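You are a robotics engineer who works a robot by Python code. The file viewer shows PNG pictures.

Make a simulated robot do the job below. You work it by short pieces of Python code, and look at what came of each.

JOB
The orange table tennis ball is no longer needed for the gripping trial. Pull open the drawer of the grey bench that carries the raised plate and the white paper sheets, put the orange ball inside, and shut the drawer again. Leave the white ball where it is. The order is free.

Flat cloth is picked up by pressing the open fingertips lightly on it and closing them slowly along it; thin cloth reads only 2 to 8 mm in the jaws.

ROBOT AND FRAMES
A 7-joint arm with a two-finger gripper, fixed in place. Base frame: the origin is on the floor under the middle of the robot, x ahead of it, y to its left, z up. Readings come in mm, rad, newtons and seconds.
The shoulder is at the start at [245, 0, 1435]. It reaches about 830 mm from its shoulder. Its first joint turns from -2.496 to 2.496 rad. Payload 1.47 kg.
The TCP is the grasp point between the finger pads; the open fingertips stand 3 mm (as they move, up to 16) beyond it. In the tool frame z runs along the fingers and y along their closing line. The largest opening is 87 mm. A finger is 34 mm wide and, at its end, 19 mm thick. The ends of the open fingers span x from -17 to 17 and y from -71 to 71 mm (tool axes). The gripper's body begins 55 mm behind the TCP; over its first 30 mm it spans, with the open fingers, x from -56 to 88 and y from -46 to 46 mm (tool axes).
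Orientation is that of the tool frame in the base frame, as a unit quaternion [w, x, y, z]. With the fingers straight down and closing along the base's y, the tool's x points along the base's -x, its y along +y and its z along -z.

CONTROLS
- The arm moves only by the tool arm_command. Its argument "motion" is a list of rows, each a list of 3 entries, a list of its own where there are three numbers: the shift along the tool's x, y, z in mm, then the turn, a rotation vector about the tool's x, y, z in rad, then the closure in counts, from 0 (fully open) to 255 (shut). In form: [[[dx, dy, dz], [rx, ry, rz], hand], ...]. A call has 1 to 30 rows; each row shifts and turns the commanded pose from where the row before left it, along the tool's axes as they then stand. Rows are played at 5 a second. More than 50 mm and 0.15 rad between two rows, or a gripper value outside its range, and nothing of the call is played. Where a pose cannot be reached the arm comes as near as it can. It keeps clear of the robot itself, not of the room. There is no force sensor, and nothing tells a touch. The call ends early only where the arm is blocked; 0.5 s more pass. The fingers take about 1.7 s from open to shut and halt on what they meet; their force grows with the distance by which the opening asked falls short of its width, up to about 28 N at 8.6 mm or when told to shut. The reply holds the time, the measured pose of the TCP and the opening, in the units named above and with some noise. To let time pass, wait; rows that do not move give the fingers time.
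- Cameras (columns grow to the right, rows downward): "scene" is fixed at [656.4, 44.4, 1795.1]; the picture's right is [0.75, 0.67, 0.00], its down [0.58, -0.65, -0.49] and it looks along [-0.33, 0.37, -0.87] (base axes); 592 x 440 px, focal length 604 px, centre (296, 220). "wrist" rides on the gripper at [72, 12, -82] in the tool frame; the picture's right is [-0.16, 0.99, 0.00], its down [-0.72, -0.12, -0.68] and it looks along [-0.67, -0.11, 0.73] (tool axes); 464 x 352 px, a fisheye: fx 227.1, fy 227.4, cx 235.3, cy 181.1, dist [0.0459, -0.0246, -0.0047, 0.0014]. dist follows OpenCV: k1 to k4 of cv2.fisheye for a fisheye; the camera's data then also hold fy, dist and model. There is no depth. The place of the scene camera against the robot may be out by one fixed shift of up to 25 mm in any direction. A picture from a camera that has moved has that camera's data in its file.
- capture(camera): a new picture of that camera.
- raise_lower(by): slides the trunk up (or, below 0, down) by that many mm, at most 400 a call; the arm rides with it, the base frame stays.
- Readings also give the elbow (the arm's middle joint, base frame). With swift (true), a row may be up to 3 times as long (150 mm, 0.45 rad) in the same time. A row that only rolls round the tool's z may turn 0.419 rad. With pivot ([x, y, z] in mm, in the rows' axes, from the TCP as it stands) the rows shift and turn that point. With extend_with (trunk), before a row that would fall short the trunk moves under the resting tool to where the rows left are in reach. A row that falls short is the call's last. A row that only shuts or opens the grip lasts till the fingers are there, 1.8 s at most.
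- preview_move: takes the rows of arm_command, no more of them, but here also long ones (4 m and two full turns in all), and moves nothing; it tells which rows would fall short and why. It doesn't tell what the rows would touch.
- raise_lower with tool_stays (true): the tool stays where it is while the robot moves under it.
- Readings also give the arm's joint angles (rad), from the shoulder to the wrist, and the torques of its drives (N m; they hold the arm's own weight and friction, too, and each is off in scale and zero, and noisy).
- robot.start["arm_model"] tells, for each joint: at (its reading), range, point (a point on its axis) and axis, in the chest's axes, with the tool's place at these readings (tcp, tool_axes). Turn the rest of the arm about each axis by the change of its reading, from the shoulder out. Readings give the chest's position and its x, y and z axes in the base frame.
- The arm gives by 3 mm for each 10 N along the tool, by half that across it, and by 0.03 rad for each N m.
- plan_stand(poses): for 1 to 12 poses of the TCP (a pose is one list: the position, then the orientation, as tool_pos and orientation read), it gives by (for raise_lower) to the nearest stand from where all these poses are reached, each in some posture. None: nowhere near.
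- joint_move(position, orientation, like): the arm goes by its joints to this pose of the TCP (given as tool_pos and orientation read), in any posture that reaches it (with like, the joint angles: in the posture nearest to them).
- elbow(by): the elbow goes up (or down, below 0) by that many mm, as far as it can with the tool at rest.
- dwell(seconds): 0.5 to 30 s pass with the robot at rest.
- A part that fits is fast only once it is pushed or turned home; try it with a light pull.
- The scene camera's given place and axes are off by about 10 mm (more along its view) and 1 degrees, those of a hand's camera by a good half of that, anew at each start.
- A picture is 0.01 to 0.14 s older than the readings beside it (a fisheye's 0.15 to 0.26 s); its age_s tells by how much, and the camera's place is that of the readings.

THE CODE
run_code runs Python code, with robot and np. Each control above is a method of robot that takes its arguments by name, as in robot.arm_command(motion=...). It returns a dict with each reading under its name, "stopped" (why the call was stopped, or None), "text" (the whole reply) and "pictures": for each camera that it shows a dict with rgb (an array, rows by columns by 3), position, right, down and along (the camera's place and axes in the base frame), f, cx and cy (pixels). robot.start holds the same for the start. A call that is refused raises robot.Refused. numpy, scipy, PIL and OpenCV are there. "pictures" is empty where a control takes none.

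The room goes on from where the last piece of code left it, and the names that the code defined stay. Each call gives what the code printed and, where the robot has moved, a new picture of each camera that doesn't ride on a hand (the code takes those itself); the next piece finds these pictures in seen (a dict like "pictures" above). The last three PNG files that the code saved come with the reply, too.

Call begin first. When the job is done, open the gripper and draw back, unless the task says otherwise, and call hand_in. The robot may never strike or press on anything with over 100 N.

Request:
begin()

```text
The code runs in /workdir/runs/start0.
clock: 0.0
tool_pos: [103.3, 405.3, 1044.2]
orientation: [0.0, 0.0, 1.0, 0.0]
grip_width: 86.8
joint angles: [-1.119, 0.309, -0.618, 0.211, -0.695, -0.686, 1.906]
joint torques: [0.38, 7.66, -3.56, 2.57, 0.04, 0.03, -0.02]
elbow: [157.2, 254.9, 1226.2]
trunk travel left (down, up): [-725.0, 515.0]
chest position: [0.7, 0.7, 1349.4]
chest axes: [[1.0, 0.0, 0.0], [0.0, 1.0, 0.0], [0.0, 0.0, 1.0]]
at 0 s; pictures: scene
```

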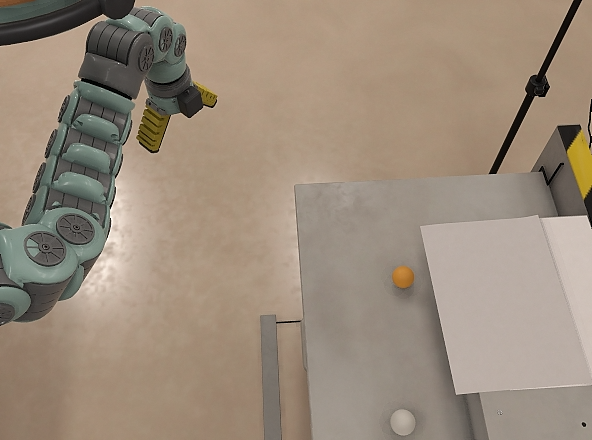

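```python
import numpy as np, cv2
from PIL import Image
s=robot.start
for k,v in s.items():
    if k!='pictures': print(k, v)
for k,v in s['pictures'].items():
    print(k,{a:b for a,b in v.items() if a!='rgb'})
r=robot.capture(camera='wrist')
print(r['text'])
p=r['pictures']['wrist']
print({a:b for a,b in p.items() if a!='rgb'})
Image.fromarray(p['rgb']).resize((928,704),Image.LANCZOS).save('w0.png')
Image.fromarray(s['pictures']['scene']['rgb']).resize((1184,880),Image.LANCZOS).save('s0.png')
```

```text
stopped None
text clock: 0.0
tool_pos: [103.3, 405.3, 1044.2]
orientation: [0.0, 0.0, 1.0, 0.0]
grip_width: 86.8
joint angles: [-1.119, 0.309, -0.618, 0.211, -0.695, -0.686, 1.906]
joint torques: [0.38, 7.66, -3.56, 2.57, 0.04, 0.03, -0.02]
elbow: [157.2, 254.9, 1226.2]
trunk travel left (down, up): [-725.0, 515.0]
chest position: [0.7, 0.7, 1349.4]
chest axes: [[1.0, 0.0, 0.0], [0.0, 1.0, 0.0], [0.0, 0.0, 1.0]]
clock 0.0
tool_pos [103.3, 405.3, 1044.2]
orientation [0.0, 0.0, 1.0, 0.0]
grip_width 86.8
joint angles [-1.119, 0.309, -0.618, 0.211, -0.695, -0.686, 1.906]
joint torques [0.38, 7.66, -3.56, 2.57, 0.04, 0.03, -0.02]
elbow [157.2, 254.9, 1226.2]
trunk travel left (down, up) [-725.0, 515.0]
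chest position [0.7, 0.7, 1349.4]
chest axes [[1.0, 0.0, 0.0], [0.0, 1.0, 0.0], [0.0, 0.0, 1.0]]
arm_model {'at': [-1.11928, 0.30962, -0.61802, 0.21188, -0.69534, -0.68661, 1.90607], 'range': [[-2.46091, 2.46091], [-0.41888, 0.64577], [-0.62832, 0.62832], [-0.29671, 0.64577], [-2.86234, 2.86234], [-0.68068, 0.68068], [-3.00197, 3.00197]], 'point': [[245.0, 0.0, 85.0], [263.1, 37.4, -83.0], [268.5, 110.7, -134.0], [155.9, 254.1, -122.4], [142.2, 293.2, -100.3], [103.3, 405.0, -123.2], [103.2, 405.0, -183.2]], 'axis': [[0.0, 0.0, -1.0], [2.6993, -1.3091, 0.0], [-0.5224, -1.0771, -1.6021], [2.5035, 2.1493, -2.2613], [-0.2905, 0.8333, 0.4704], [2.8328, 0.9876, 0.0001], [-0.0002, 0.0007, -1.0]], 'slides': [False, False, False, False, False, False, False], 'tcp': [103.2, 405.1, -305.6], 'tool_axes': [[-1.0, -0.0002, 0.0002], [-0.0002, 1.0, 0.0007], [-0.0002, 0.0007, -1.0]]}
scene {'position': array([ 656.4,   44.4, 1795.1]), 'right': array([0.7452, 0.6668, 0.    ]), 'down': array([ 0.5812, -0.6495, -0.4903]), 'along': array([-0.3269,  0.3654, -0.8716]), 'f': 604.4, 'cx': 296.0, 'cy': 220.0, 'age_s': 0.097}
wrist {'position': array([  30.4,  417.5, 1125.5]), 'right': array([0.1578, 0.9875, 0.0013]), 'down': array([ 0.7235, -0.1165,  0.6805]), 'along': array([ 0.6721, -0.1064, -0.7327]), 'f': 227.1, 'cx': 235.3, 'cy': 181.1, 'fy': 227.4, 'dist': array([ 0.0459, -0.0246, -0.0047,  0.0014]), 'model': 'fisheye', 'age_s': 0.231}
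taken
{'position': array([  30.4,  417.5, 1125.5]), 'right': array([0.1578, 0.9875, 0.0013]), 'down': array([ 0.7235, -0.1165,  0.6805]), 'along': array([ 0.6721, -0.1064, -0.7327]), 'f': 227.1, 'cx': 235.3, 'cy': 181.1, 'fy': 227.4, 'dist': array([ 0.0459, -0.0246, -0.0047,  0.0014]), 'model': 'fisheye', 'age_s': 0.231}
at 0 s; pictures: w0.png, s0.png
```

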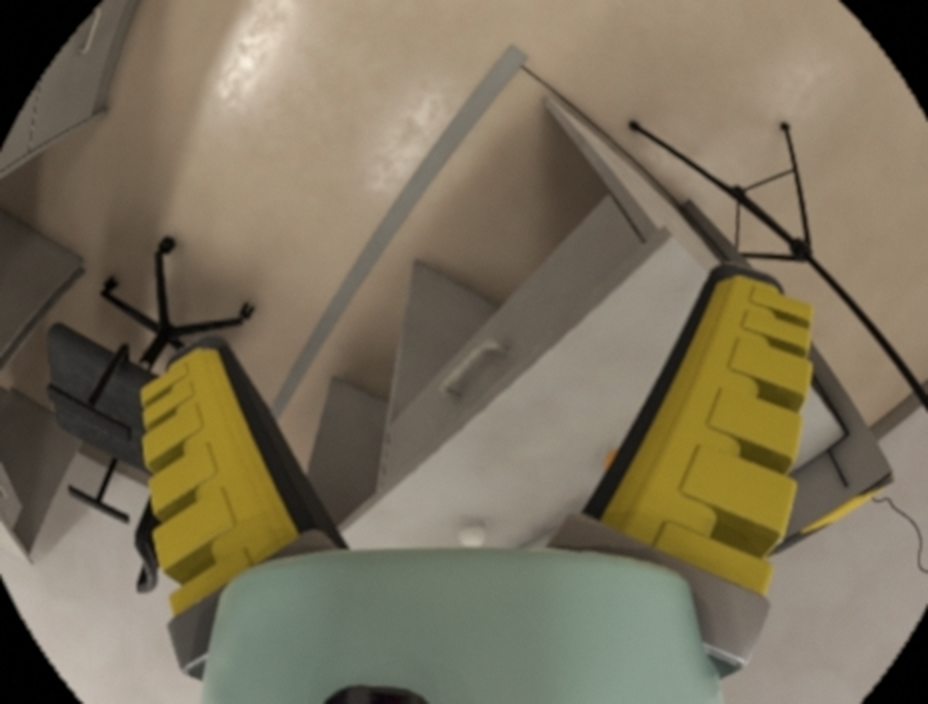

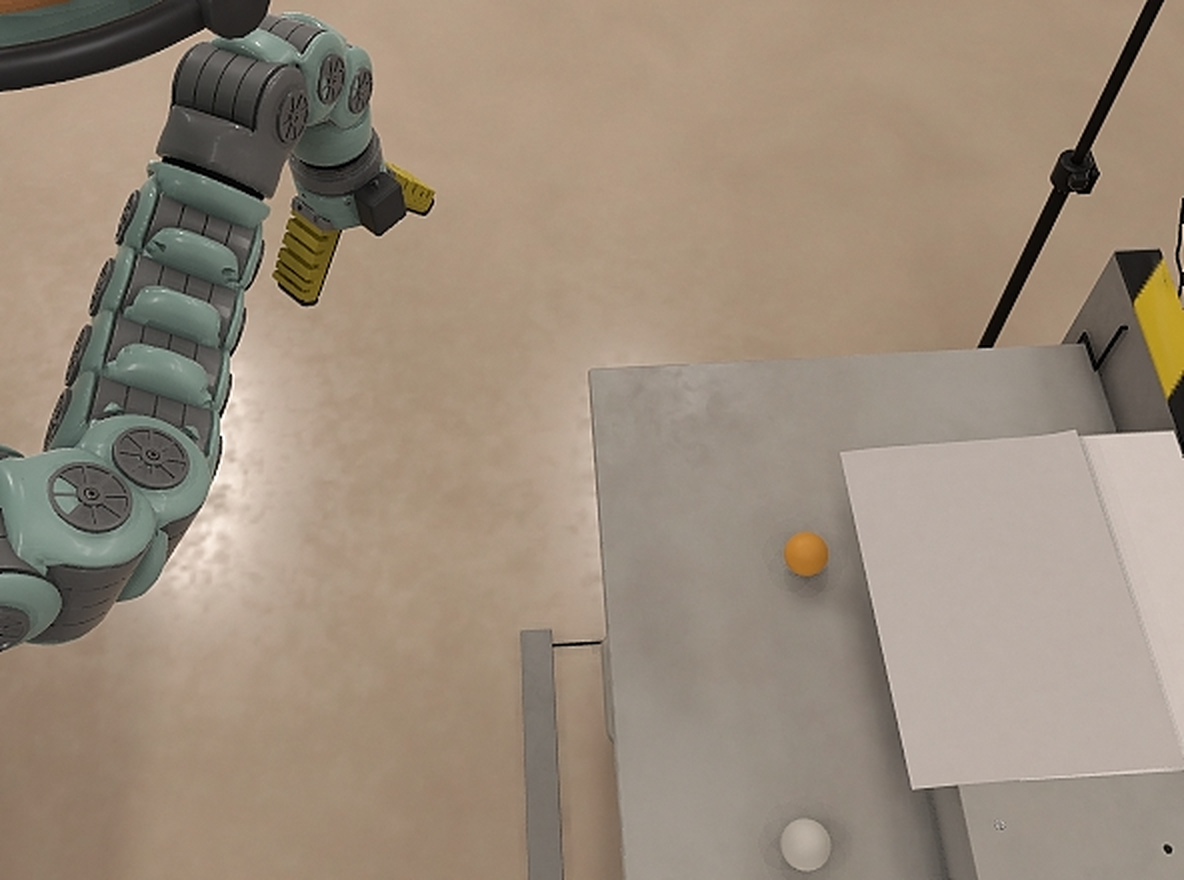

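```python
from scipy.spatial.transform import Rotation as Rot
np.set_printoptions(precision=3,suppress=True)
def ray(c,u,v):
    if c.get('model')=='fisheye':
        K=np.array([[c['f'],0,c['cx']],[0,c['fy'],c['cy']],[0,0,1]])
        x=(u-c['cx'])/c['f']; y=(v-c['cy'])/c['fy']
        td=np.hypot(x,y); k=c['dist']; t=td
        for i in range(30):
            f=t*(1+k[0]*t**2+k[1]*t**4+k[2]*t**6+k[3]*t**8)-td
            df=1+3*k[0]*t**2+5*k[1]*t**4+7*k[2]*t**6+9*k[3]*t**8
            t-=f/df
        s=np.sin(t)/max(td,1e-9)
        d=x*s*c['right']+y*s*c['down']+np.cos(t)*c['along']
    else:
        d=(u-c['cx'])/c['f']*c['right']+(v-c['cy'])/c['f']*c['down']+c['along']
    return np.array(c['position'],float), d/np.linalg.norm(d)
def proj(c,P):
    d=np.array(P,float)-c['position']
    x,y,z=d@c['right'],d@c['down'],d@c['along']
    if c.get('model')=='fisheye':
        r=np.hypot(x,y); t=np.arctan2(r,z); k=c['dist']
        td=t*(1+k[0]*t**2+k[1]*t**4+k[2]*t**6+k[3]*t**8)
        return np.array([c['cx']+c['f']*td*x/r, c['cy']+c['fy']*td*y/r])
    return np.array([c['cx']+c['f']*x/z,c['cy']+c['f']*y/z])
def tri(rays):
    A=np.zeros((3,3));b=np.zeros(3)
    for o,d in rays:
        M=np.eye(3)-np.outer(d,d);A+=M;b+=M@o
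    P=np.linalg.solve(A,b)
    return P,[round(float(np.linalg.norm(np.cross(P-o,d))),1) for o,d in rays]
def onz(c,u,v,z):
    o,d=ray(c,u,v); return o+d*(z-o[2])/d[2]
S0=s['pictures']['scene']; W0=p
print('corner',tri([ray(S0,295,185),ray(W0,667/2,229/2)]))
print('white',tri([ray(S0,402.5,422),ray(W0,472/2,535/2)]))
print('orange',tri([ray(S0,403,277),ray(W0,614/2,461/2)]))
print('handle end',tri([ray(S0,302,321),ray(W0,490/2,345/2)]))
print('handle end2',tri([ray(S0,305,368),ray(W0,445/2,388/2)]))
print('strip',tri([ray(S0,268,315),ray(W0,520/2,51/2)]))
Image.fromarray(W0['rgb'][100:260,160:360]).resize((1000,800),Image.BICUBIC).save('w0.png')
```

```text
corner (array([216.81 , 547.382, 774.768]), [15.1, 15.1])
white (array([658.374, 307.584, 818.148]), [12.4, 12.4])
orange (array([506.143, 510.21 , 810.723]), [11.8, 11.8])
handle end (array([401.652, 367.574, 684.383]), [16.5, 16.5])
handle end2 (array([467.331, 298.93 , 688.15 ]), [13.7, 13.7])
strip (array([130.131, 512.044, -68.154]), [11.8, 11.8])
at 0 s; pictures: w0.png
```

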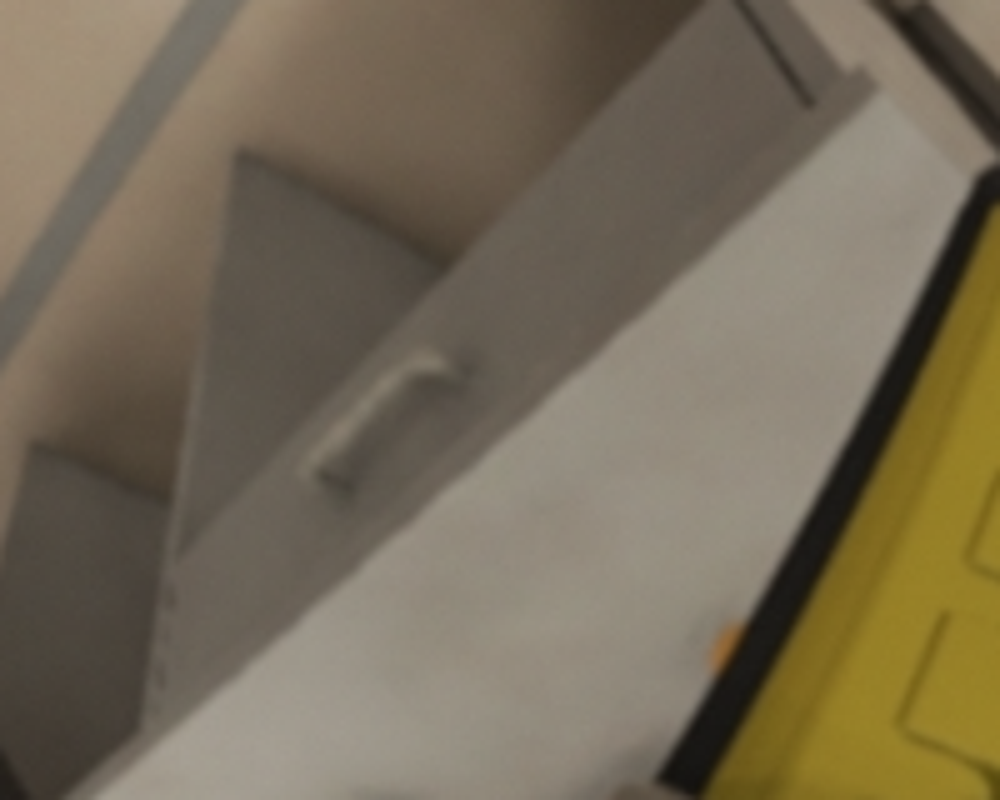

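```python
def q2R(q): return Rot.from_quat([q[1],q[2],q[3],q[0]]).as_matrix()
def R2q(R):
    x,y,z,w=Rot.from_matrix(R).as_quat(); return [float(w),float(x),float(y),float(z)]
def frame(z,x):
    z=np.array(z,float);z/=np.linalg.norm(z);x=np.array(x,float);x=x-z*(x@z);x/=np.linalg.norm(x)
    return np.column_stack([x,np.cross(z,x),z])
ST={'p':np.array(s['tool_pos']),'R':q2R(s['orientation']),'g':0}
def upd(r,show=True):
    if 'tool_pos' in r:
        ST['p']=np.array(r['tool_pos'],float);ST['R']=q2R(r['orientation']);ST['r']=r
        if show: print('t',r['clock'],'pos',r['tool_pos'],'q',r['orientation'],'w',r['grip_width'],'stop',r['stopped'],'\n  j',r['joint angles'],'tq',r['joint torques'],'elb',r['elbow'],'chest',r['chest position'][2])
    else: print(r['text'])
    return r
def rows_to(P,R,g=None,step=30,rstep=0.1,p0=None,R0=None):
    p0=ST['p'] if p0 is None else p0; R0=ST['R'] if R0 is None else R0
    g=ST['g'] if g is None else g
    P=np.array(P,float)
    rv=Rot.from_matrix(R0.T@R).as_rotvec()
    n=int(max(1,np.ceil(np.linalg.norm(P-p0)/step),np.ceil(np.linalg.norm(rv)/rstep)))
    rows=[];Rc=R0.copy()
    for i in range(n):
        rows.append([[float(a) for a in Rc.T@((P-p0)/n)],[float(a) for a in rv/n],int(g)])
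        Rc=Rc@Rot.from_rotvec(rv/n).as_matrix()
    return rows
def move(P,R=None,g=None,step=30,rstep=0.1,**kw):
    R=ST['R'] if R is None else R
    rows=rows_to(P,R,g,step,rstep)
    if g is not None: ST['g']=g
    for i in range(0,len(rows),30):
        r=robot.arm_command(motion=rows[i:i+30],**kw)
        upd(r,show=(i+30>=len(rows) or r['stopped'] is not None))
        if r['stopped']: print(r['text']); break
    return r
def prev(P,R,p0=None,R0=None):
    return robot.preview_move(motion=rows_to(P,R,step=50,rstep=0.15))['text']
def cap(name,cam='wrist',sc=2):
    c=robot.capture(camera=cam)['pictures'][cam]
    h,w=c['rgb'].shape[:2]
    Image.fromarray(c['rgb']).resize((w*sc,h*sc),Image.BICUBIC).save(name+'.png')
    return c
n=np.array([.715,.70,0]);n/=np.linalg.norm(n); a=np.array([n[1],-n[0],0]); up=np.array([0,0,1.])
H=np.array([430,330,690.])
for nm,R in [('horiz cam right',frame(n,a)),('horiz cam left',frame(n,-a)),('tilt30 r',frame(n*.866-up*.5,a)),('tilt30 l',frame(n*.866-up*.5,-a)),('tilt45 r',frame(n-up,a)),('tilt45 l',frame(n-up,-a)),('down r',frame(-up,a)),('down l',frame(-up,-a))]:
    for offs in ([0],[0,60],[0,100,200],[0,100,200,260]):
        print(nm,offs,robot.plan_stand(poses=[[*map(float,H-n*d),*R2q(R)] for d in offs])['text'])
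```

```text
horiz cam right [0] by: -300.0
horiz cam right [0, 60] by: -300.0
horiz cam right [0, 100, 200] by: -300.0
horiz cam right [0, 100, 200, 260] by: -200.0
horiz cam left [0] by: -300.0
horiz cam left [0, 60] by: -300.0
horiz cam left [0, 100, 200] by: -300.0
horiz cam left [0, 100, 200, 260] by: -300.0
tilt30 r [0] by: -200.0
tilt30 r [0, 60] by: -200.0
tilt30 r [0, 100, 200] by: -200.0
tilt30 r [0, 100, 200, 260] by: -200.0
tilt30 l [0] by: -200.0
tilt30 l [0, 60] by: -200.0
tilt30 l [0, 100, 200] by: -100.0
tilt30 l [0, 100, 200, 260] by: -100.0
tilt45 r [0] by: -200.0
tilt45 r [0, 60] by: -200.0
tilt45 r [0, 100, 200] by: -200.0
tilt45 r [0, 100, 200, 260] by: -100.0
tilt45 l [0] by: -200.0
tilt45 l [0, 60] by: -200.0
tilt45 l [0, 100, 200] by: -200.0
tilt45 l [0, 100, 200, 260] by: None
down r [0] by: -300.0
down r [0, 60] by: -200.0
down r [0, 100, 200] by: -200.0
down r [0, 100, 200, 260] by: -100.0
down l [0] by: -300.0
down l [0, 60] by: -200.0
down l [0, 100, 200] by: -200.0
down l [0, 100, 200, 260] by: -100.0
at 0 s; pictures: scene
```

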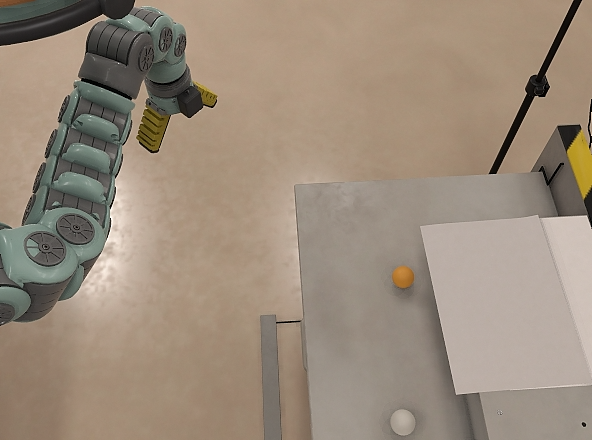

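```python
AM=s['arm_model']
def fk(q,chest=(0.7,0.7,1349.4),pts=False):
    R=np.eye(3);t=np.zeros(3);PP=[]
    for i in range(7):
        ax=np.array(AM['axis'][i]);pt=np.array(AM['point'][i])
        PP.append(R@pt+t+chest)
        Ri=Rot.from_rotvec(ax*(q[i]-AM['at'][i])).as_matrix()
        t=R@(pt-Ri@pt)+t;R=R@Ri
    P=R@np.array(AM['tcp'])+t+chest; RR=R@np.array(AM['tool_axes']).T
    return (P,RR,np.array(PP)) if pts else (P,RR)
print(fk(s['joint angles'],pts=True))
Rd=frame(-up,-n)
for P in ([250,330,1040],[300,300,1040],[350,250,1040],[450,300,1040]):
    print(P,prev(P,Rd))
```

```text
(array([ 103.706,  405.249, 1042.876]), array([[-1.   , -0.002,  0.   ],
       [-0.002,  1.   , -0.002],
       [-0.   , -0.002, -1.   ]]), array([[ 245.7  ,    0.7  , 1434.4  ],
       [ 263.81 ,   38.095, 1266.4  ],
       [ 269.19 ,  111.308, 1215.273],
       [ 156.643,  254.762, 1226.72 ],
       [ 142.853,  293.925, 1248.653],
       [ 103.767,  405.561, 1225.276],
       [ 103.68 ,  405.425, 1165.276]]))
[250, 330, 1040] would fall short: row 1, 2, 3, 4, 5, 6 (row 1: joint 3, 6 at its end (1 is at the shoulder); short by 24.0 mm and 0.105 rad; the last pose is in reach with the trunk moved by 50.0 mm; with extend_with the robot looks for a place from which the rows are in reach)
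[300, 300, 1040] would fall short: row 1, 2, 3, 4, 5, 6 (row 1: joint 3, 6 at its end (1 is at the shoulder); short by 33.0 mm and 0.105 rad; the last pose is in reach with the trunk moved by 50.0 mm; with extend_with the robot looks for a place from which the rows are in reach)
[350, 250, 1040] would fall short: row 1, 2, 3, 4, 5, 6 (row 1: joint 3, 6 at its end (1 is at the shoulder); short by 45.0 mm and 0.122 rad; the last pose is in reach with the trunk moved by 50.0 mm; with extend_with the robot looks for a place from which the rows are in reach)
[450, 300, 1040] would fall short: row 1, 2, 3, 4, 5, 6, 7, 8 (row 1: joint 3, 6 at its end (1 is at the shoulder); short by 40.0 mm and 0.087 rad; the last pose is in reach with the trunk moved by 50.0 mm; with extend_with the robot looks for a place from which the rows are in reach)
at 0 s; pictures: scene
```

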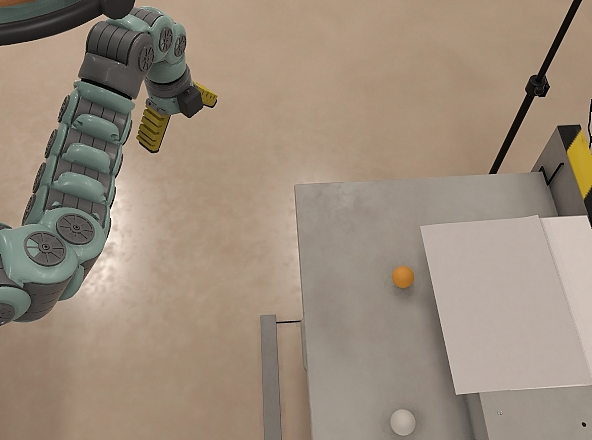

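```python
from scipy.optimize import least_squares
LO=np.array([r_[0] for r_ in AM['range']]);HI=np.array([r_[1] for r_ in AM['range']])
AXS=np.array(AM['axis']);PTS=np.array(AM['point']);AT=np.array(AM['at']);TCP0=np.array(AM['tcp']);TA=np.array(AM['tool_axes']).T
def rod(v):
    return cv2.Rodrigues(np.asarray(v,float))[0]
def fk(q,cz=1349.4,pts=False):
    chest=np.array([.7,.7,cz]);R=np.eye(3);t=np.zeros(3);PP=[]
    for i in range(7):
        if pts: PP.append(R@PTS[i]+t+chest)
        Ri=rod(AXS[i]*(q[i]-AT[i]))
        t=R@(PTS[i]-Ri@PTS[i])+t;R=R@Ri
    P=R@TCP0+t+chest; RR=R@TA
    return (P,RR,np.array(PP)) if pts else (P,RR)
MID=(LO+HI)/2;HW=(HI-LO)/2
def ik(P,R,cz,q0,wq=None):
    def f(q):
        p,r=fk(q,cz)
        e=np.r_[(p-P),200*cv2.Rodrigues(R.T@r)[0].ravel()]
        return np.r_[e,1.5*((q-MID)/HW)**4]
    res=least_squares(f,np.clip(q0,LO+1e-3,HI-1e-3),bounds=(LO,HI),max_nfev=60)
    return res.x,np.linalg.norm(res.fun[:6]),np.abs((res.x-MID)/HW).max()
rng=np.random.default_rng(0)
def iks(P,R,cz,N=10):
    out=[]
    for i in range(N):
        q,e,m=ik(np.array(P,float),R,cz,rng.uniform(LO,HI))
        if e<2 and not any(np.abs(q-o[0]).max()<0.15 for o in out): out.append((q,e,m))
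    return sorted(out,key=lambda o:o[2])
import time
t0=time.time()
for nm,R in [('horiz r',frame(n,a)),('horiz l',frame(n,-a)),('t30 r',frame(n*.866-up*.5,a)),('t30 l',frame(n*.866-up*.5,-a))]:
  for cz in (1150,1050,950):
    for d in (0,200):
        o=iks(H-n*d,R,cz,8)
        print(nm,cz,d,[(np.round(q,2).tolist(),round(m,2)) for q,e,m in o[:2]])
print(time.time()-t0)
```

```text
horiz r 1150 0 [([-0.41, -0.04, -0.3, 0.23, -0.65, 0.21, -1.67], np.float64(0.56)), ([-0.24, -0.04, -0.33, 0.17, -0.72, 0.26, -1.76], np.float64(0.59))]
horiz r 1150 200 [([-0.41, -0.24, -0.22, 0.32, -0.78, 0.33, -1.47], np.float64(0.67)), ([0.72, -0.24, -0.06, 0.15, -1.56, 0.49, -1.68], np.float64(0.72))]
horiz r 1050 0 [([-0.98, -0.05, -0.35, 0.46, -1.36, -0.02, -0.89], np.float64(0.6)), ([-1.56, -0.05, 0.01, 0.38, -1.73, -0.27, 0.27], np.float64(0.63))]
horiz r 1050 200 [([-2.03, -0.19, -0.33, 0.41, -2.39, -0.42, 0.55], np.float64(0.83)), ([-1.39, -0.26, -0.49, 0.58, -0.72, 0.09, -1.5], np.float64(0.86))]
horiz r 950 0 [([-0.9, -0.05, -0.06, 0.47, 2.48, 0.06, 2.09], np.float64(0.87)), ([-0.96, -0.04, -0.51, 0.46, -2.64, 0.01, 0.06], np.float64(0.92))]
horiz r 950 200 [([-2.22, -0.12, -0.52, 0.58, -2.46, -0.27, -0.08], np.float64(0.9)), ([-1.26, -0.4, -0.52, 0.5, 2.48, -0.29, 1.66], np.float64(0.96))]
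horiz l 1150 0 [([-0.28, 0.02, -0.29, 0.1, -0.49, 0.31, 1.25], np.float64(0.46)), ([-0.22, -0.02, -0.33, 0.14, -0.68, 0.27, 1.32], np.float64(0.52))]
horiz l 1150 200 [([-1.29, -0.18, -0.06, 0.37, 0.65, 0.27, 0.97], np.float64(0.56)), ([-1.41, -0.17, -0.03, 0.36, 0.82, 0.3, 0.91], np.float64(0.57))]
horiz l 1050 0 [([-0.85, -0.06, 0.03, 0.44, 1.5, 0.03, 0.14], np.float64(0.56)), ([-0.68, -0.1, -0.1, 0.48, 1.06, -0.06, 0.33], np.float64(0.65))]
horiz l 1050 200 [([-1.59, -0.22, 0.06, 0.51, 1.52, 0.3, 0.24], np.float64(0.71)), ([1.91, 0.03, 0.36, -0.19, 0.31, -0.4, -2.44], np.float64(0.81))]
horiz l 950 0 [([-0.98, -0.03, 0.06, 0.48, 2.45, 0.12, -0.79], np.float64(0.86)), ([-1.12, -0.01, 0.22, 0.48, 2.47, 0.18, -0.51], np.float64(0.86))]
horiz l 950 200 [([-1.25, -0.4, -0.52, 0.5, 2.47, -0.29, -1.48], np.float64(0.96))]
t30 r 1150 0 [([-0.69, -0.08, -0.31, 0.5, -0.16, -0.24, -2.08], np.float64(0.69)), ([-0.79, -0.06, -0.27, 0.5, -0.27, -0.25, -1.89], np.float64(0.7))]
t30 r 1150 200 [([-1.73, -0.18, -0.39, 0.45, -1.88, -0.24, -0.03], np.float64(0.7)), ([1.9, -0.02, 0.41, -0.23, 1.05, -0.29, 0.08], np.float64(0.86))]
t30 r 1050 0 [([1.75, -0.23, -0.1, -0.2, -0.58, 0.21, 2.44], np.float64(0.81)), ([-1.54, -0.05, 0.43, 0.61, -0.09, -0.55, -0.41], np.float64(0.92))]
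t30 r 1050 200 [([-1.14, -0.3, -0.17, 0.54, 2.31, 0.08, 2.25], np.float64(0.81))]
t30 r 950 0 [([-0.81, 0.01, -0.43, 0.49, 2.56, 0.29, 1.21], np.float64(0.89)), ([-1.45, 0.02, 0.55, 0.45, -2.86, 0.37, 2.6], np.float64(1.0))]
t30 r 950 200 [([-1.63, -0.21, -0.61, 0.65, 2.42, 0.15, 1.4], np.float64(1.0))]
t30 l 1150 0 [([1.43, -0.22, -0.23, -0.08, -1.01, 0.12, 0.08], np.float64(0.62)), ([-1.02, -0.04, -0.17, 0.5, -0.47, -0.27, 1.7], np.float64(0.69))]
t30 l 1150 200 [([-1.03, -0.26, 0.0, 0.46, 1.7, 0.07, -0.0], np.float64(0.69)), ([0.48, -0.06, -0.14, -0.23, -0.74, 0.48, 0.46], np.float64(0.85))]
t30 l 1050 0 [([1.56, -0.22, -0.19, -0.2, -0.5, 0.23, -0.61], np.float64(0.8)), ([-1.81, 0.37, 0.43, -0.23, 0.04, 0.22, 1.94], np.float64(0.85))]
t30 l 1050 200 []
t30 l 950 0 [([-0.81, 0.02, -0.42, 0.49, 2.56, 0.29, -1.91], np.float64(0.89))]
t30 l 950 200 [([-1.63, -0.21, -0.61, 0.65, 2.41, 0.15, -1.74], np.float64(1.0))]
25.492018461227417
at 0 s; pictures: none, as the robot has not moved
```

```python
r=upd(robot.raise_lower(by=100,tool_stays=True))
for P in ([250,330,1040],[300,250,1040],[350,250,1040],[450,300,1040]):
    print(P,prev(P,Rd))
```

```text
t 2.7 pos [103.4, 405.2, 1044.4] q [0.0, 0.0, 1.0, 0.0] w 86.8 stop None 
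  j [-1.147, 0.278, -0.52, 0.15, -0.627, -0.569, 1.948] tq [0.33, 8.01, -3.96, 2.79, 0.05, 0.04, -0.05] elb [165.1, 255.2, 1271.8] chest 1447.9
[250, 330, 1040] every row is in reach
[300, 250, 1040] every row is in reach
[350, 250, 1040] every row is in reach
[450, 300, 1040] every row is in reach
at 3 s; pictures: scene
```

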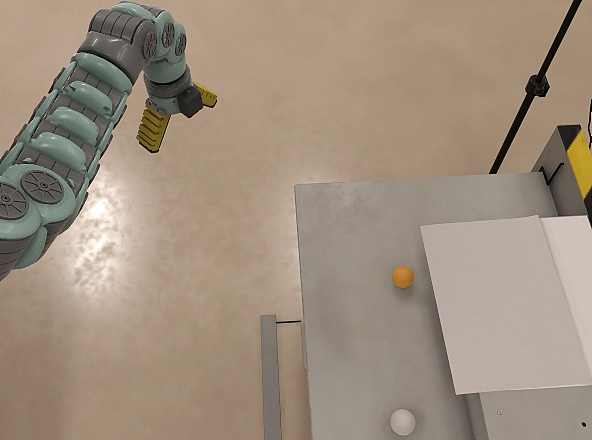

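```python
r=move([300,250,1040],Rd)
W1=cap('w1')
```

```text
t 4.9 pos [300.8, 248.5, 1040.7] q [0.0, -0.379, 0.925, 0.001] w 86.8 stop None 
  j [-1.337, 0.031, -0.534, 0.581, -1.253, -0.66, -0.15] tq [0.01, 6.53, -0.19, 1.15, -0.03, 0.12, -0.01] elb [169.7, 153.8, 1235.1] chest 1449.9
at 5 s; pictures: scene, w1.png
```

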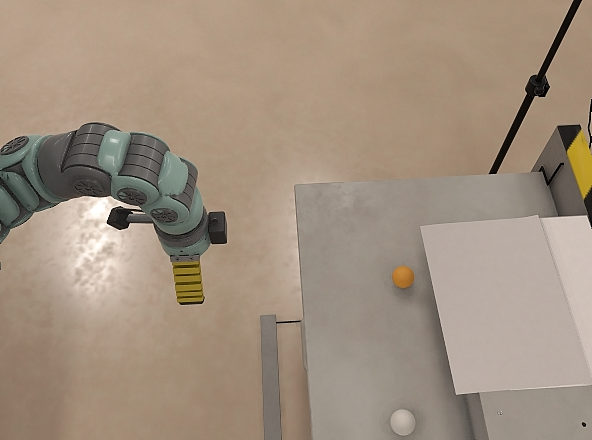

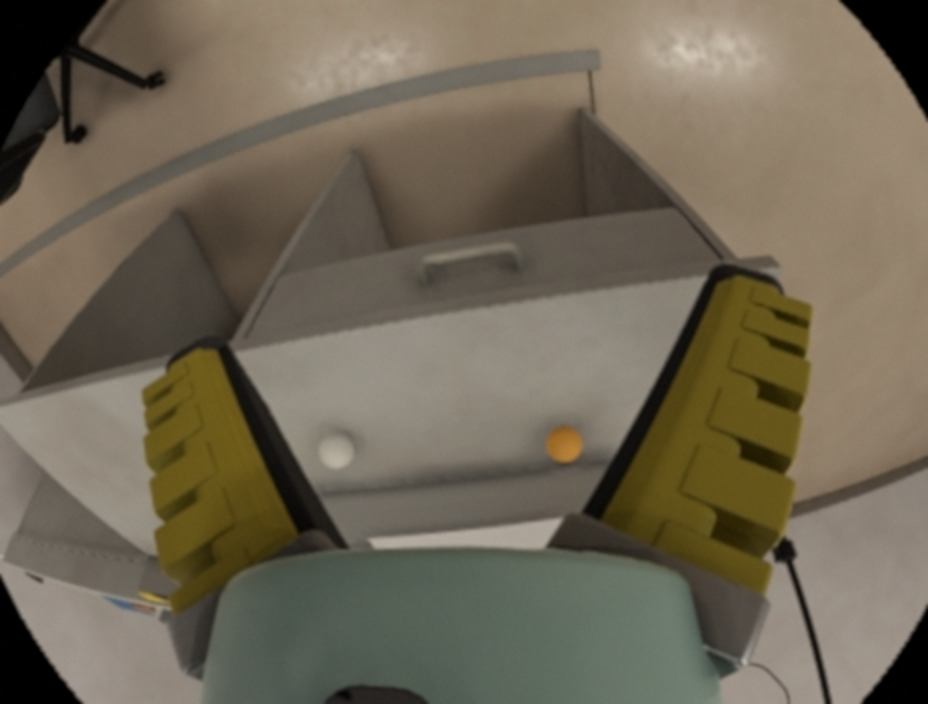

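```python
print(prev([420,230,940],Rd))
r=move([420,230,940],Rd)
robot.dwell(seconds=0.5)
W2=cap('w2')
print(prev([290,400,940],Rd))
r=move([290,400,940],Rd)
robot.dwell(seconds=0.5)
W3=cap('w3')
```

```text
every row is in reach
t 6.6 pos [418.8, 230.3, 939.7] q [-0.002, -0.378, 0.926, 0.001] w 86.8 stop None 
  j [-0.541, 0.014, -0.4, 0.41, -0.801, -0.555, -0.286] tq [0.09, 5.78, -2.46, 1.92, -0.05, 0.02, -0.11] elb [274.4, 154.8, 1171.7] chest 1449.9
every row is in reach
t 9.2 pos [289.7, 400.5, 937.5] q [0.0, -0.377, 0.926, 0.0] w 86.8 stop None 
  j [-0.815, 0.272, -0.37, 0.066, -0.508, -0.424, 0.792] tq [0.02, 8.32, -3.24, 3.01, 0.09, 0.04, -0.06] elb [287.1, 253.4, 1226.7] chest 1451.5
at 10 s; pictures: scene, w2.png, w3.png
```

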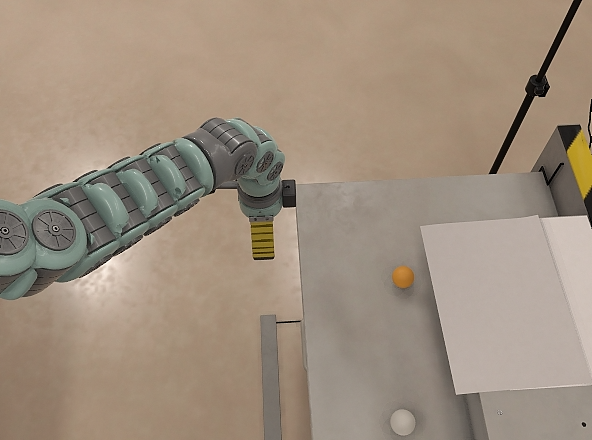

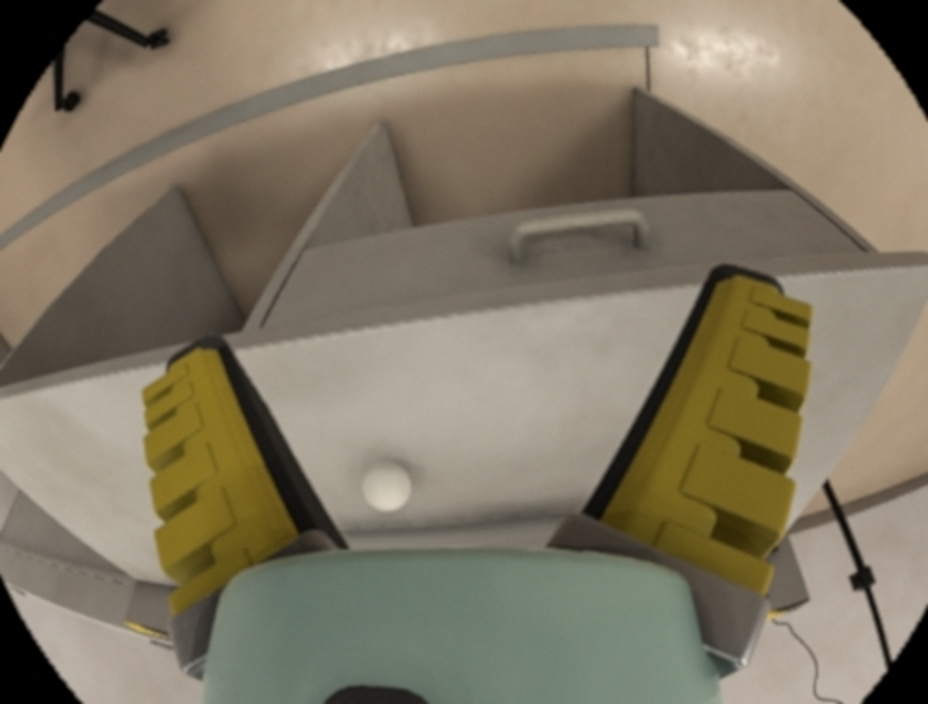

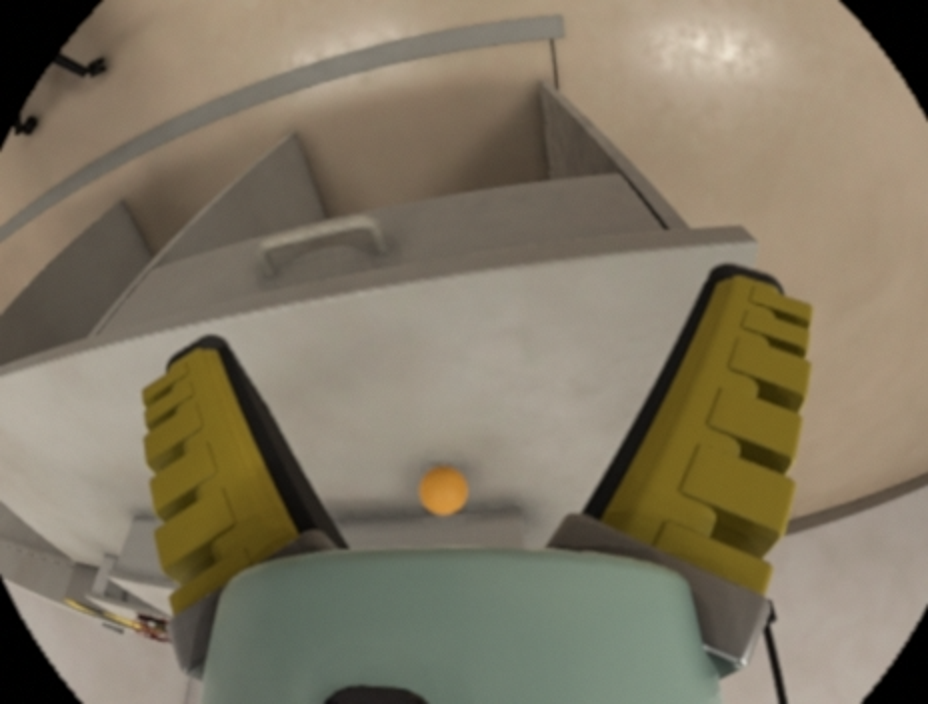

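```python
from PIL import ImageDraw
def zoom(c,u0,v0,w,h,sc,marks=(),gam=1.0,stretch=True):
    im=c['rgb'][v0:v0+h,u0:u0+w].astype(float)
    if stretch:
        lo,hi=np.percentile(im,0.5),np.percentile(im,99.5); im=np.clip((im-lo)/(hi-lo),0,1)*255
    I=Image.fromarray(im.astype(np.uint8)).resize((im.shape[1]*sc,im.shape[0]*sc),Image.BICUBIC)
    d=ImageDraw.Draw(I)
    for u in range((u0+9)//10*10,u0+w,10):
        x=(u-u0+.5)*sc; d.line([x,0,x,6],fill='red'); d.text((x+2,6),str(u),fill='red')
    for v in range((v0+9)//10*10,v0+h,10):
        y=(v-v0+.5)*sc; d.line([0,y,6,y],fill='red'); d.text((8,y-5),str(v),fill='red')
    for m in marks:
        x,y=(m[0]-u0+.5)*sc,(m[1]-v0+.5)*sc; d.ellipse([x-3,y-3,x+3,y+3],outline='lime')
    return I
def stack(ims,name,horiz=False):
    if horiz:
        W=sum(i.width for i in ims);Hh=max(i.height for i in ims)
    else:
        W=max(i.width for i in ims);Hh=sum(i.height for i in ims)
    O=Image.new('RGB',(W,Hh));k=0
    for i in ims:
        O.paste(i,(k,0) if horiz else (0,k));k+=i.width if horiz else i.height
    O.save(name+'.png')
stack([zoom(W1,190,110,100,45,8),zoom(W2,240,95,100,45,8),zoom(W3,110,100,100,45,8)],'z')
def blob(c,u,v,rad,kind):
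    im=c['rgb'].astype(float)
    sc_=(im[...,0]-im[...,2])/(im.sum(2)+1) if kind=='o' else im.sum(2)
    yy,xx=np.mgrid[:im.shape[0],:im.shape[1]]
    m=np.hypot(xx-u,yy-v)<rad
    th=(np.percentile(sc_[m],90)+np.percentile(sc_[m],15))/2
    mm=m&(sc_>th)
    return xx[mm].mean(),yy[mm].mean(),np.sqrt(mm.sum()/np.pi)
ob=[(W1,blob(W1,282,222,16,'o')),(W3,blob(W3,222,245,20,'o')),(S0,blob(S0,403,277,20,'o'))]
print([b for c,b in ob])
print('orange',tri([ray(c,*b[:2]) for c,b in ob[:2]]),tri([ray(c,*b[:2]) for c,b in ob]))
def T(*obs): return tri([ray(c,u/2-.25,v/2-.25) for c,u,v in obs])
print('white',T((W0,472,535),(W1,336,451),(W2,386,486)))
print('corner top',T((W0,668,235),(W1,780,266),(W3,757,240)))
print('strip',T((W0,525,55),(W1,600,69),(W2,658,46),(W3,564,37)))
print('foot',T((W0,545,99),(W1,581,110),(W2,634,89),(W3,540,83)))
print('foot2',T((W0,416,261),(W1,354,150),(W2,380,123),(W3,296,133)))
print('drawer low corner',T((W0,611,196),(W1,676,208),(W2,789,189),(W3,622,174)))
```

```text
[(np.float64(281.7837837837838), np.float64(221.98069498069498), np.float64(9.079772052293041)), (np.float64(221.3913043478261), np.float64(244.9695652173913), np.float64(12.100518486599809)), (np.float64(402.63324538258576), np.float64(276.6200527704485), np.float64(10.983598994121039))]
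orange (array([509.698, 524.453, 822.759]), [2.1, 2.1]) (array([501.73 , 507.971, 828.123]), [5.7, 12.0, 17.6])
white (array([665.664, 319.001, 821.287]), [2.9, 2.5, 0.6])
corner top (array([218.232, 559.116, 789.619]), [0.7, 4.4, 5.0])
strip (array([147.926, 534.282, -37.337]), [7.4, 8.6, 8.5, 4.8])
foot (array([262.799, 565.776, -42.696]), [3.9, 4.8, 6.5, 4.6])
foot2 (array([678.771, 153.339, -48.931]), [4.3, 7.1, 4.2, 2.9])
drawer low corner (array([263.867, 558.565, 588.588]), [2.8, 5.4, 1.0, 3.6])
at 10 s; pictures: z.png
```

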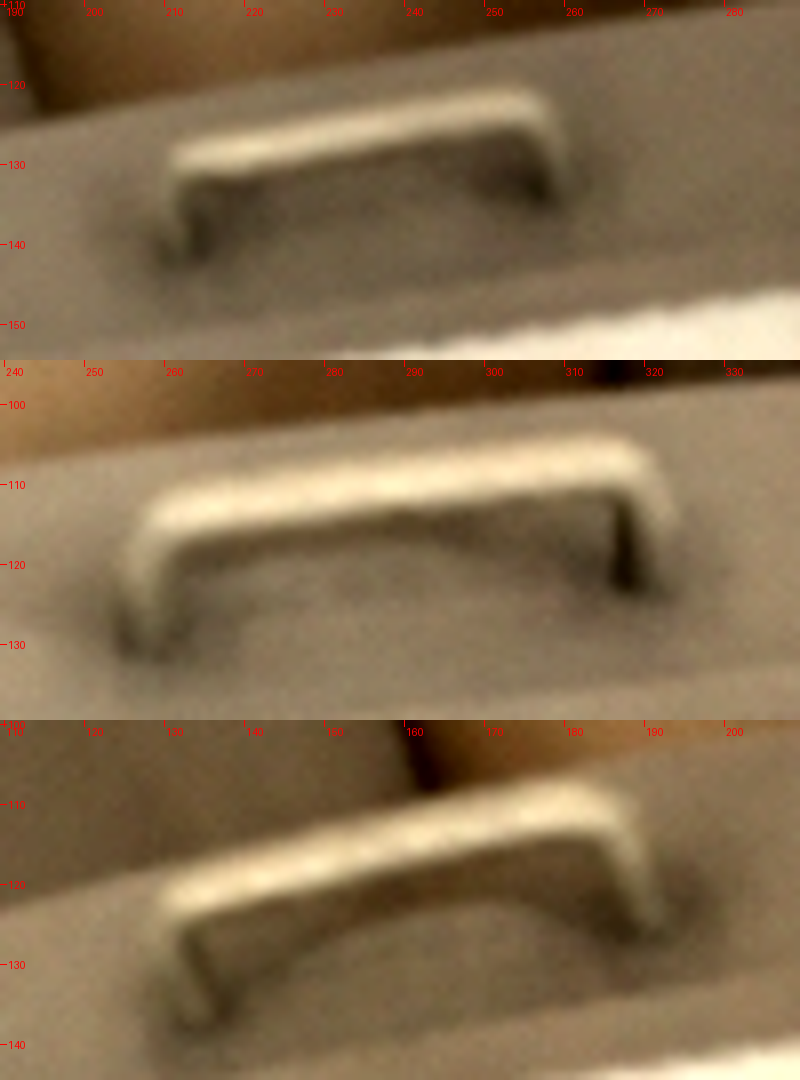

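```python
def h(u,v): return (u/2-.25,v/2-.25)
OBS={
 'hR':[(W1,211.5,129),(W2,258,113.5),(W3,130,122)],
 'hL':[(W1,256.5,122),(W2,319.5,106),(W3,186,109)],
 'bR':[(W1,212,140.5),(W2,257.5,130),(W3,135,136)],
 'bL':[(W1,258.5,134),(W2,321,122),(W3,190.5,125)],
 'orange':[(W1,281.8,222),(W3,221.4,245),(S0,402.6,276.6)],
 'white':[(W0,*h(472,535)),(W1,*h(336,451)),(W2,*h(386,486)),(S0,402.3,422)],
 'corner':[(W0,*h(668,235)),(W1,*h(780,266)),(W3,*h(757,240)),(S0,294.5,184.5)],
 'f_strip':[(W0,*h(525,55)),(W1,*h(600,69)),(W2,*h(658,46)),(W3,*h(564,37)),(S0,275.5,314.5)],
 'f_foot':[(W0,*h(545,99)),(W1,*h(581,110)),(W2,*h(634,89)),(W3,*h(540,83))],
 'f_foot2':[(W0,*h(416,261)),(W1,*h(354,150)),(W2,*h(380,123)),(W3,*h(296,133))],
 'f_foot3':[(W0,*h(333,378)),(W1,*h(177,210)),(W2,*h(176,186)),(W3,*h(123,201))],
 'dlow':[(W0,*h(611,196)),(W1,*h(676,208)),(W2,*h(789,189)),(W3,*h(622,174))],
}
CAL=np.zeros(12)
def fix(c,x=None):
    x=CAL if x is None else x
    M=np.column_stack([c['right'],c['down'],c['along']])
    y=x[:6] if c.get('model')=='fisheye' else x[6:12]
    M2=M@rod(y[3:6]); d=dict(c)
    d['position']=c['position']+M@y[:3]; d['right'],d['down'],d['along']=M2.T
    return d
def ba(show=True):
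    global CAL,PT
    names=list(OBS)
    P0=np.array([tri([ray(c,u,v) for c,u,v in OBS[k]])[0] for k in names])
    def f(x,det=False):
        cache={};res=[];P=x[12:].reshape(-1,3);D={}
        for k,Pk in zip(names,P):
            D[k]=[]
            for c,u,v in OBS[k]:
                if id(c) not in cache: cache[id(c)]=fix(c,x)
                e=proj(cache[id(c)],Pk)-(u,v); res+=list(e/0.8); D[k].append(np.round(e,1).tolist())
            if k.startswith('f_'): res.append(Pk[2]/2)
        res+=list(x[:3]/4)+list(x[3:6]/0.01)+list(x[6:9]/18)+list(x[9:12]/0.017)
        return D if det else np.array(res)
    r_=least_squares(f,np.r_[CAL,P0.ravel()],loss='soft_l1',x_scale=np.r_[[1,1,1,.003,.003,.003]*2,np.ones(P0.size)])
    CAL=r_.x[:12];PT=dict(zip(names,r_.x[12:].reshape(-1,3)))
    if show:
        print('cal',CAL); D=f(r_.x,True)
        for k in names: print(k,PT[k].round(1),D[k])
ba()
```

```text
cal [ -6.738  -0.721  -0.41   -0.008   0.017   0.01   15.771  -1.663 -27.796
   0.02    0.003  -0.   ]
hR [468.1 309.6 698.6] [[0.4, 0.2], [-0.2, -0.2], [-0.1, -0.0]]
hL [397.9 380.3 697.6] [[1.9, -0.0], [-0.4, 0.2], [-0.3, -0.2]]
bR [491.9 327.5 697.5] [[1.1, 0.1], [-0.4, -0.7], [-0.1, 0.6]]
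bL [415.  399.2 705.1] [[2.1, -0.1], [-0.4, 0.1], [-0.3, -0.0]]
orange [511.1 524.5 826.6] [[-0.3, 0.4], [0.1, -0.2], [-0.1, -0.1]]
white [664.  318.7 825.3] [[-0.3, 0.1], [-0.4, -0.7], [0.8, 0.4], [0.1, 0.2]]
corner [218.7 558.3 796.6] [[0.5, 0.2], [0.8, 1.5], [-0.6, -2.3], [0.0, -0.0]]
f_strip [150.3 543.7  -0. ] [[0.7, 0.2], [1.5, 1.0], [-0.8, -0.5], [-0.5, -0.7], [-0.1, -0.1]]
f_foot [262.1 572.6  -0.1] [[-0.7, 0.1], [0.5, 1.0], [-0.4, -0.2], [0.4, -0.1]]
f_foot2 [660.6 175.8  -0.1] [[-0.2, -0.2], [1.0, -0.4], [0.2, -0.0], [-1.8, 0.9]]
f_foot3 [1062.  -223.6    0. ] [[0.3, -1.0], [0.2, -2.5], [-0.0, 0.6], [-1.0, 0.6]]
dlow [264.2 561.3 598. ] [[-0.6, -1.4], [0.8, 1.8], [-0.0, 0.7], [-0.6, -0.4]]
at 10 s; pictures: none, as the robot has not moved
```

```python
n=np.array([.706,.708,0]);n/=np.linalg.norm(n); a=np.array([n[1],-n[0],0])
def naz(P): return np.array([P@n,P@a,P[2]]).round(1)
def xyz(N,A,Z): return N*n+A*a+Z*up
for k in PT: print(k,naz(PT[k]))
H=(PT['hR']+PT['hL'])/2
Rh=frame(n,-a)
Pp=H-n*130+up*300
print(Pp,prev(Pp,Rh))
print(prev(Pp,frame(n,a)))
for d in (-5,60,130,200,260,300):
    print(d,[(np.round(q,2).tolist(),round(m,2)) for q,e,m in iks(H-n*d,Rh,1150,6)[:2]], robot.plan_stand(poses=[[*map(float,H-n*d),*R2q(Rh)]])['text'])
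```

```text
hR [549.7 112.9 698.6]
hL [550.2  13.2 697.6]
bR [579.2 117.1 697.5]
bL [575.7  12.  705.1]
orange [732.3  -8.5 826.6]
white [694.6 245.1 825.3]
corner [ 549.8 -239.3  796.6]
f_strip [ 491.2 -277.4   -0. ]
f_foot [ 590.6 -218.7   -0.1]
f_foot2 [590.9 343.6  -0.1]
f_foot3 [591.6 909.9   0. ]
dlow [ 584.  -209.3  598. ]
[341.165 252.886 998.1  ] every row is in reach
every row is in reach
-5 [([-1.41, 0.06, 0.18, 0.18, 0.93, 0.22, 1.18], np.float64(0.57)), ([-1.53, 0.06, 0.05, -0.02, -2.41, -0.47, -1.59], np.float64(0.84))] by: -400.0
60 [([-0.99, -0.07, -0.03, 0.37, 0.54, 0.13, 1.01], np.float64(0.41)), ([-0.93, -0.08, -0.08, 0.38, 0.31, 0.11, 1.12], np.float64(0.44))] by: -400.0
130 [([1.01, -0.15, -0.14, -0.08, -1.66, 0.39, 0.83], np.float64(0.58)), ([-1.8, -0.1, -0.08, 0.21, -2.17, -0.46, -2.11], np.float64(0.76))] by: -400.0
200 [([-0.16, -0.26, -0.24, 0.31, -1.08, 0.36, 1.73], np.float64(0.7)), ([0.61, -0.13, -0.1, -0.07, -1.39, 0.5, 0.87], np.float64(0.73))] by: -400.0
260 [([-1.26, -0.23, -0.15, 0.38, 0.36, 0.29, 1.09], np.float64(0.64)), ([1.26, -0.15, 0.11, -0.05, -1.99, 0.5, 0.9], np.float64(0.73))] by: -400.0
300 [([-1.44, -0.22, -0.17, 0.34, 0.47, 0.36, 1.04], np.float64(0.63)), ([1.75, -0.09, 0.22, -0.05, -2.47, 0.48, 0.93], np.float64(0.86))] by: -400.0
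at 10 s; pictures: scene
```

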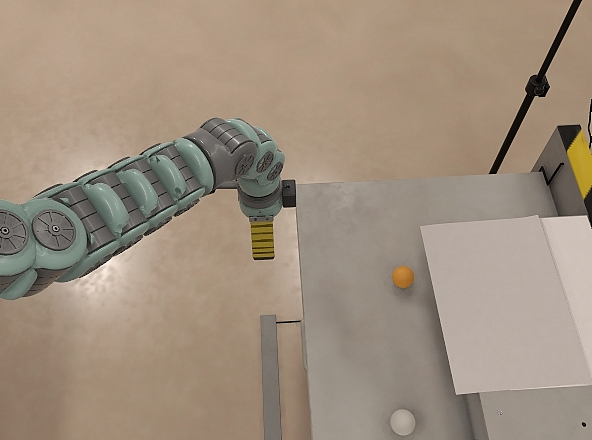

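```python
r=move(Pp,Rh)
robot.dwell(seconds=0.5)
W4=cap('w4')
print(fk(r['joint angles'],r['chest position'][2],True))
```

```text
t 14.4 pos [341.9, 252.4, 999.5] q [0.27, 0.267, 0.653, 0.655] w 86.8 stop None 
  j [-1.517, -0.112, -0.152, 0.284, 0.681, 0.365, 0.864] tq [0.82, 2.37, -0.15, 3.69, -1.09, 0.75, -0.07] elb [186.0, -26.6, 1099.4] chest 1450.0
(array([219.975, 217.935, 989.422]), array([[-0.711, -0.002,  0.703],
       [ 0.703,  0.003,  0.711],
       [-0.004,  1.   , -0.   ]]), array([[ 245.7  ,    0.7  , 1535.   ],
       [ 247.902,   42.191, 1367.   ],
       [ 219.304,   15.634, 1286.502],
       [ 167.437,   17.788, 1111.339],
       [ 163.293,   52.039, 1079.486],
       [  91.775,   88.187,  989.401],
       [ 133.902,  130.911,  989.44 ]]))
at 15 s; pictures: scene, w4.png
```

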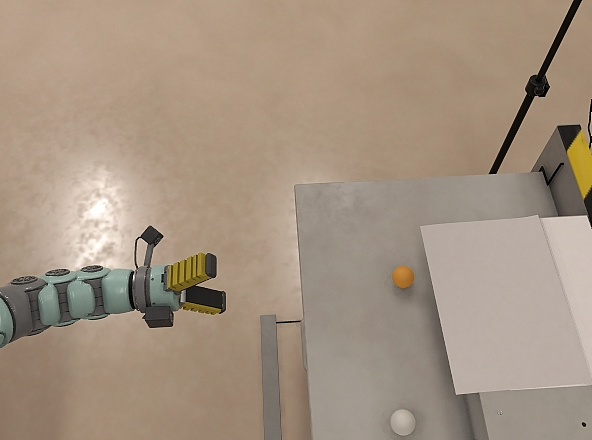

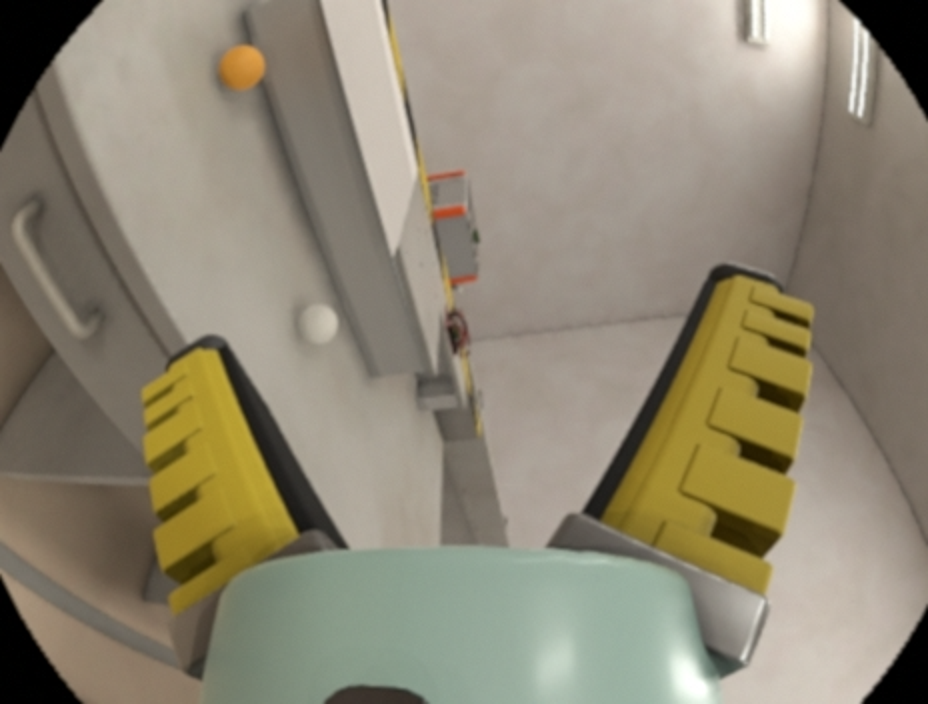

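```python
r=upd(robot.raise_lower(by=-150))
robot.dwell(seconds=0.5)
W5=cap('w5')
r=upd(robot.raise_lower(by=-150))
robot.dwell(seconds=0.5)
W6=cap('w6')
for W in (W4,W5,W6):
    print({k:proj(fix(W),PT[k]).round(1).tolist() for k in ('hR','hL','bR','bL','orange','white')})
```

```text
t 17.2 pos [341.3, 253.7, 850.7] q [0.271, 0.267, 0.653, 0.654] w 86.8 stop None 
  j [-1.508, -0.112, -0.155, 0.284, 0.67, 0.365, 0.864] tq [0.0, 2.05, 0.08, 4.02, -1.0, 0.77, 0.01] elb [186.4, -24.9, 950.7] chest 1301.3
t 20.1 pos [341.2, 252.3, 700.8] q [0.271, 0.267, 0.653, 0.654] w 86.8 stop None 
  j [-1.506, -0.115, -0.157, 0.29, 0.667, 0.361, 0.859] tq [0.03, 2.43, 0.16, 3.81, -1.02, 0.81, 0.02] elb [184.5, -22.6, 798.9] chest 1150.3
{'hR': [44.8, 168.8], 'hL': [11.4, 114.2], 'bR': [55.0, 158.9], 'bL': [24.3, 103.0], 'orange': [126.8, 34.3], 'white': [164.5, 162.3]}
{'hR': [120.8, 150.7], 'hL': [84.7, 75.3], 'bR': [129.3, 140.2], 'bL': [100.8, 64.9], 'orange': [213.1, 11.0], 'white': [237.2, 151.6]}
{'hR': [244.9, 129.7], 'hL': [228.5, 34.2], 'bR': [243.1, 120.3], 'bL': [236.2, 29.0], 'orange': [307.6, 2.4], 'white': [313.7, 142.8]}
at 21 s; pictures: scene, w5.png, w6.png
```

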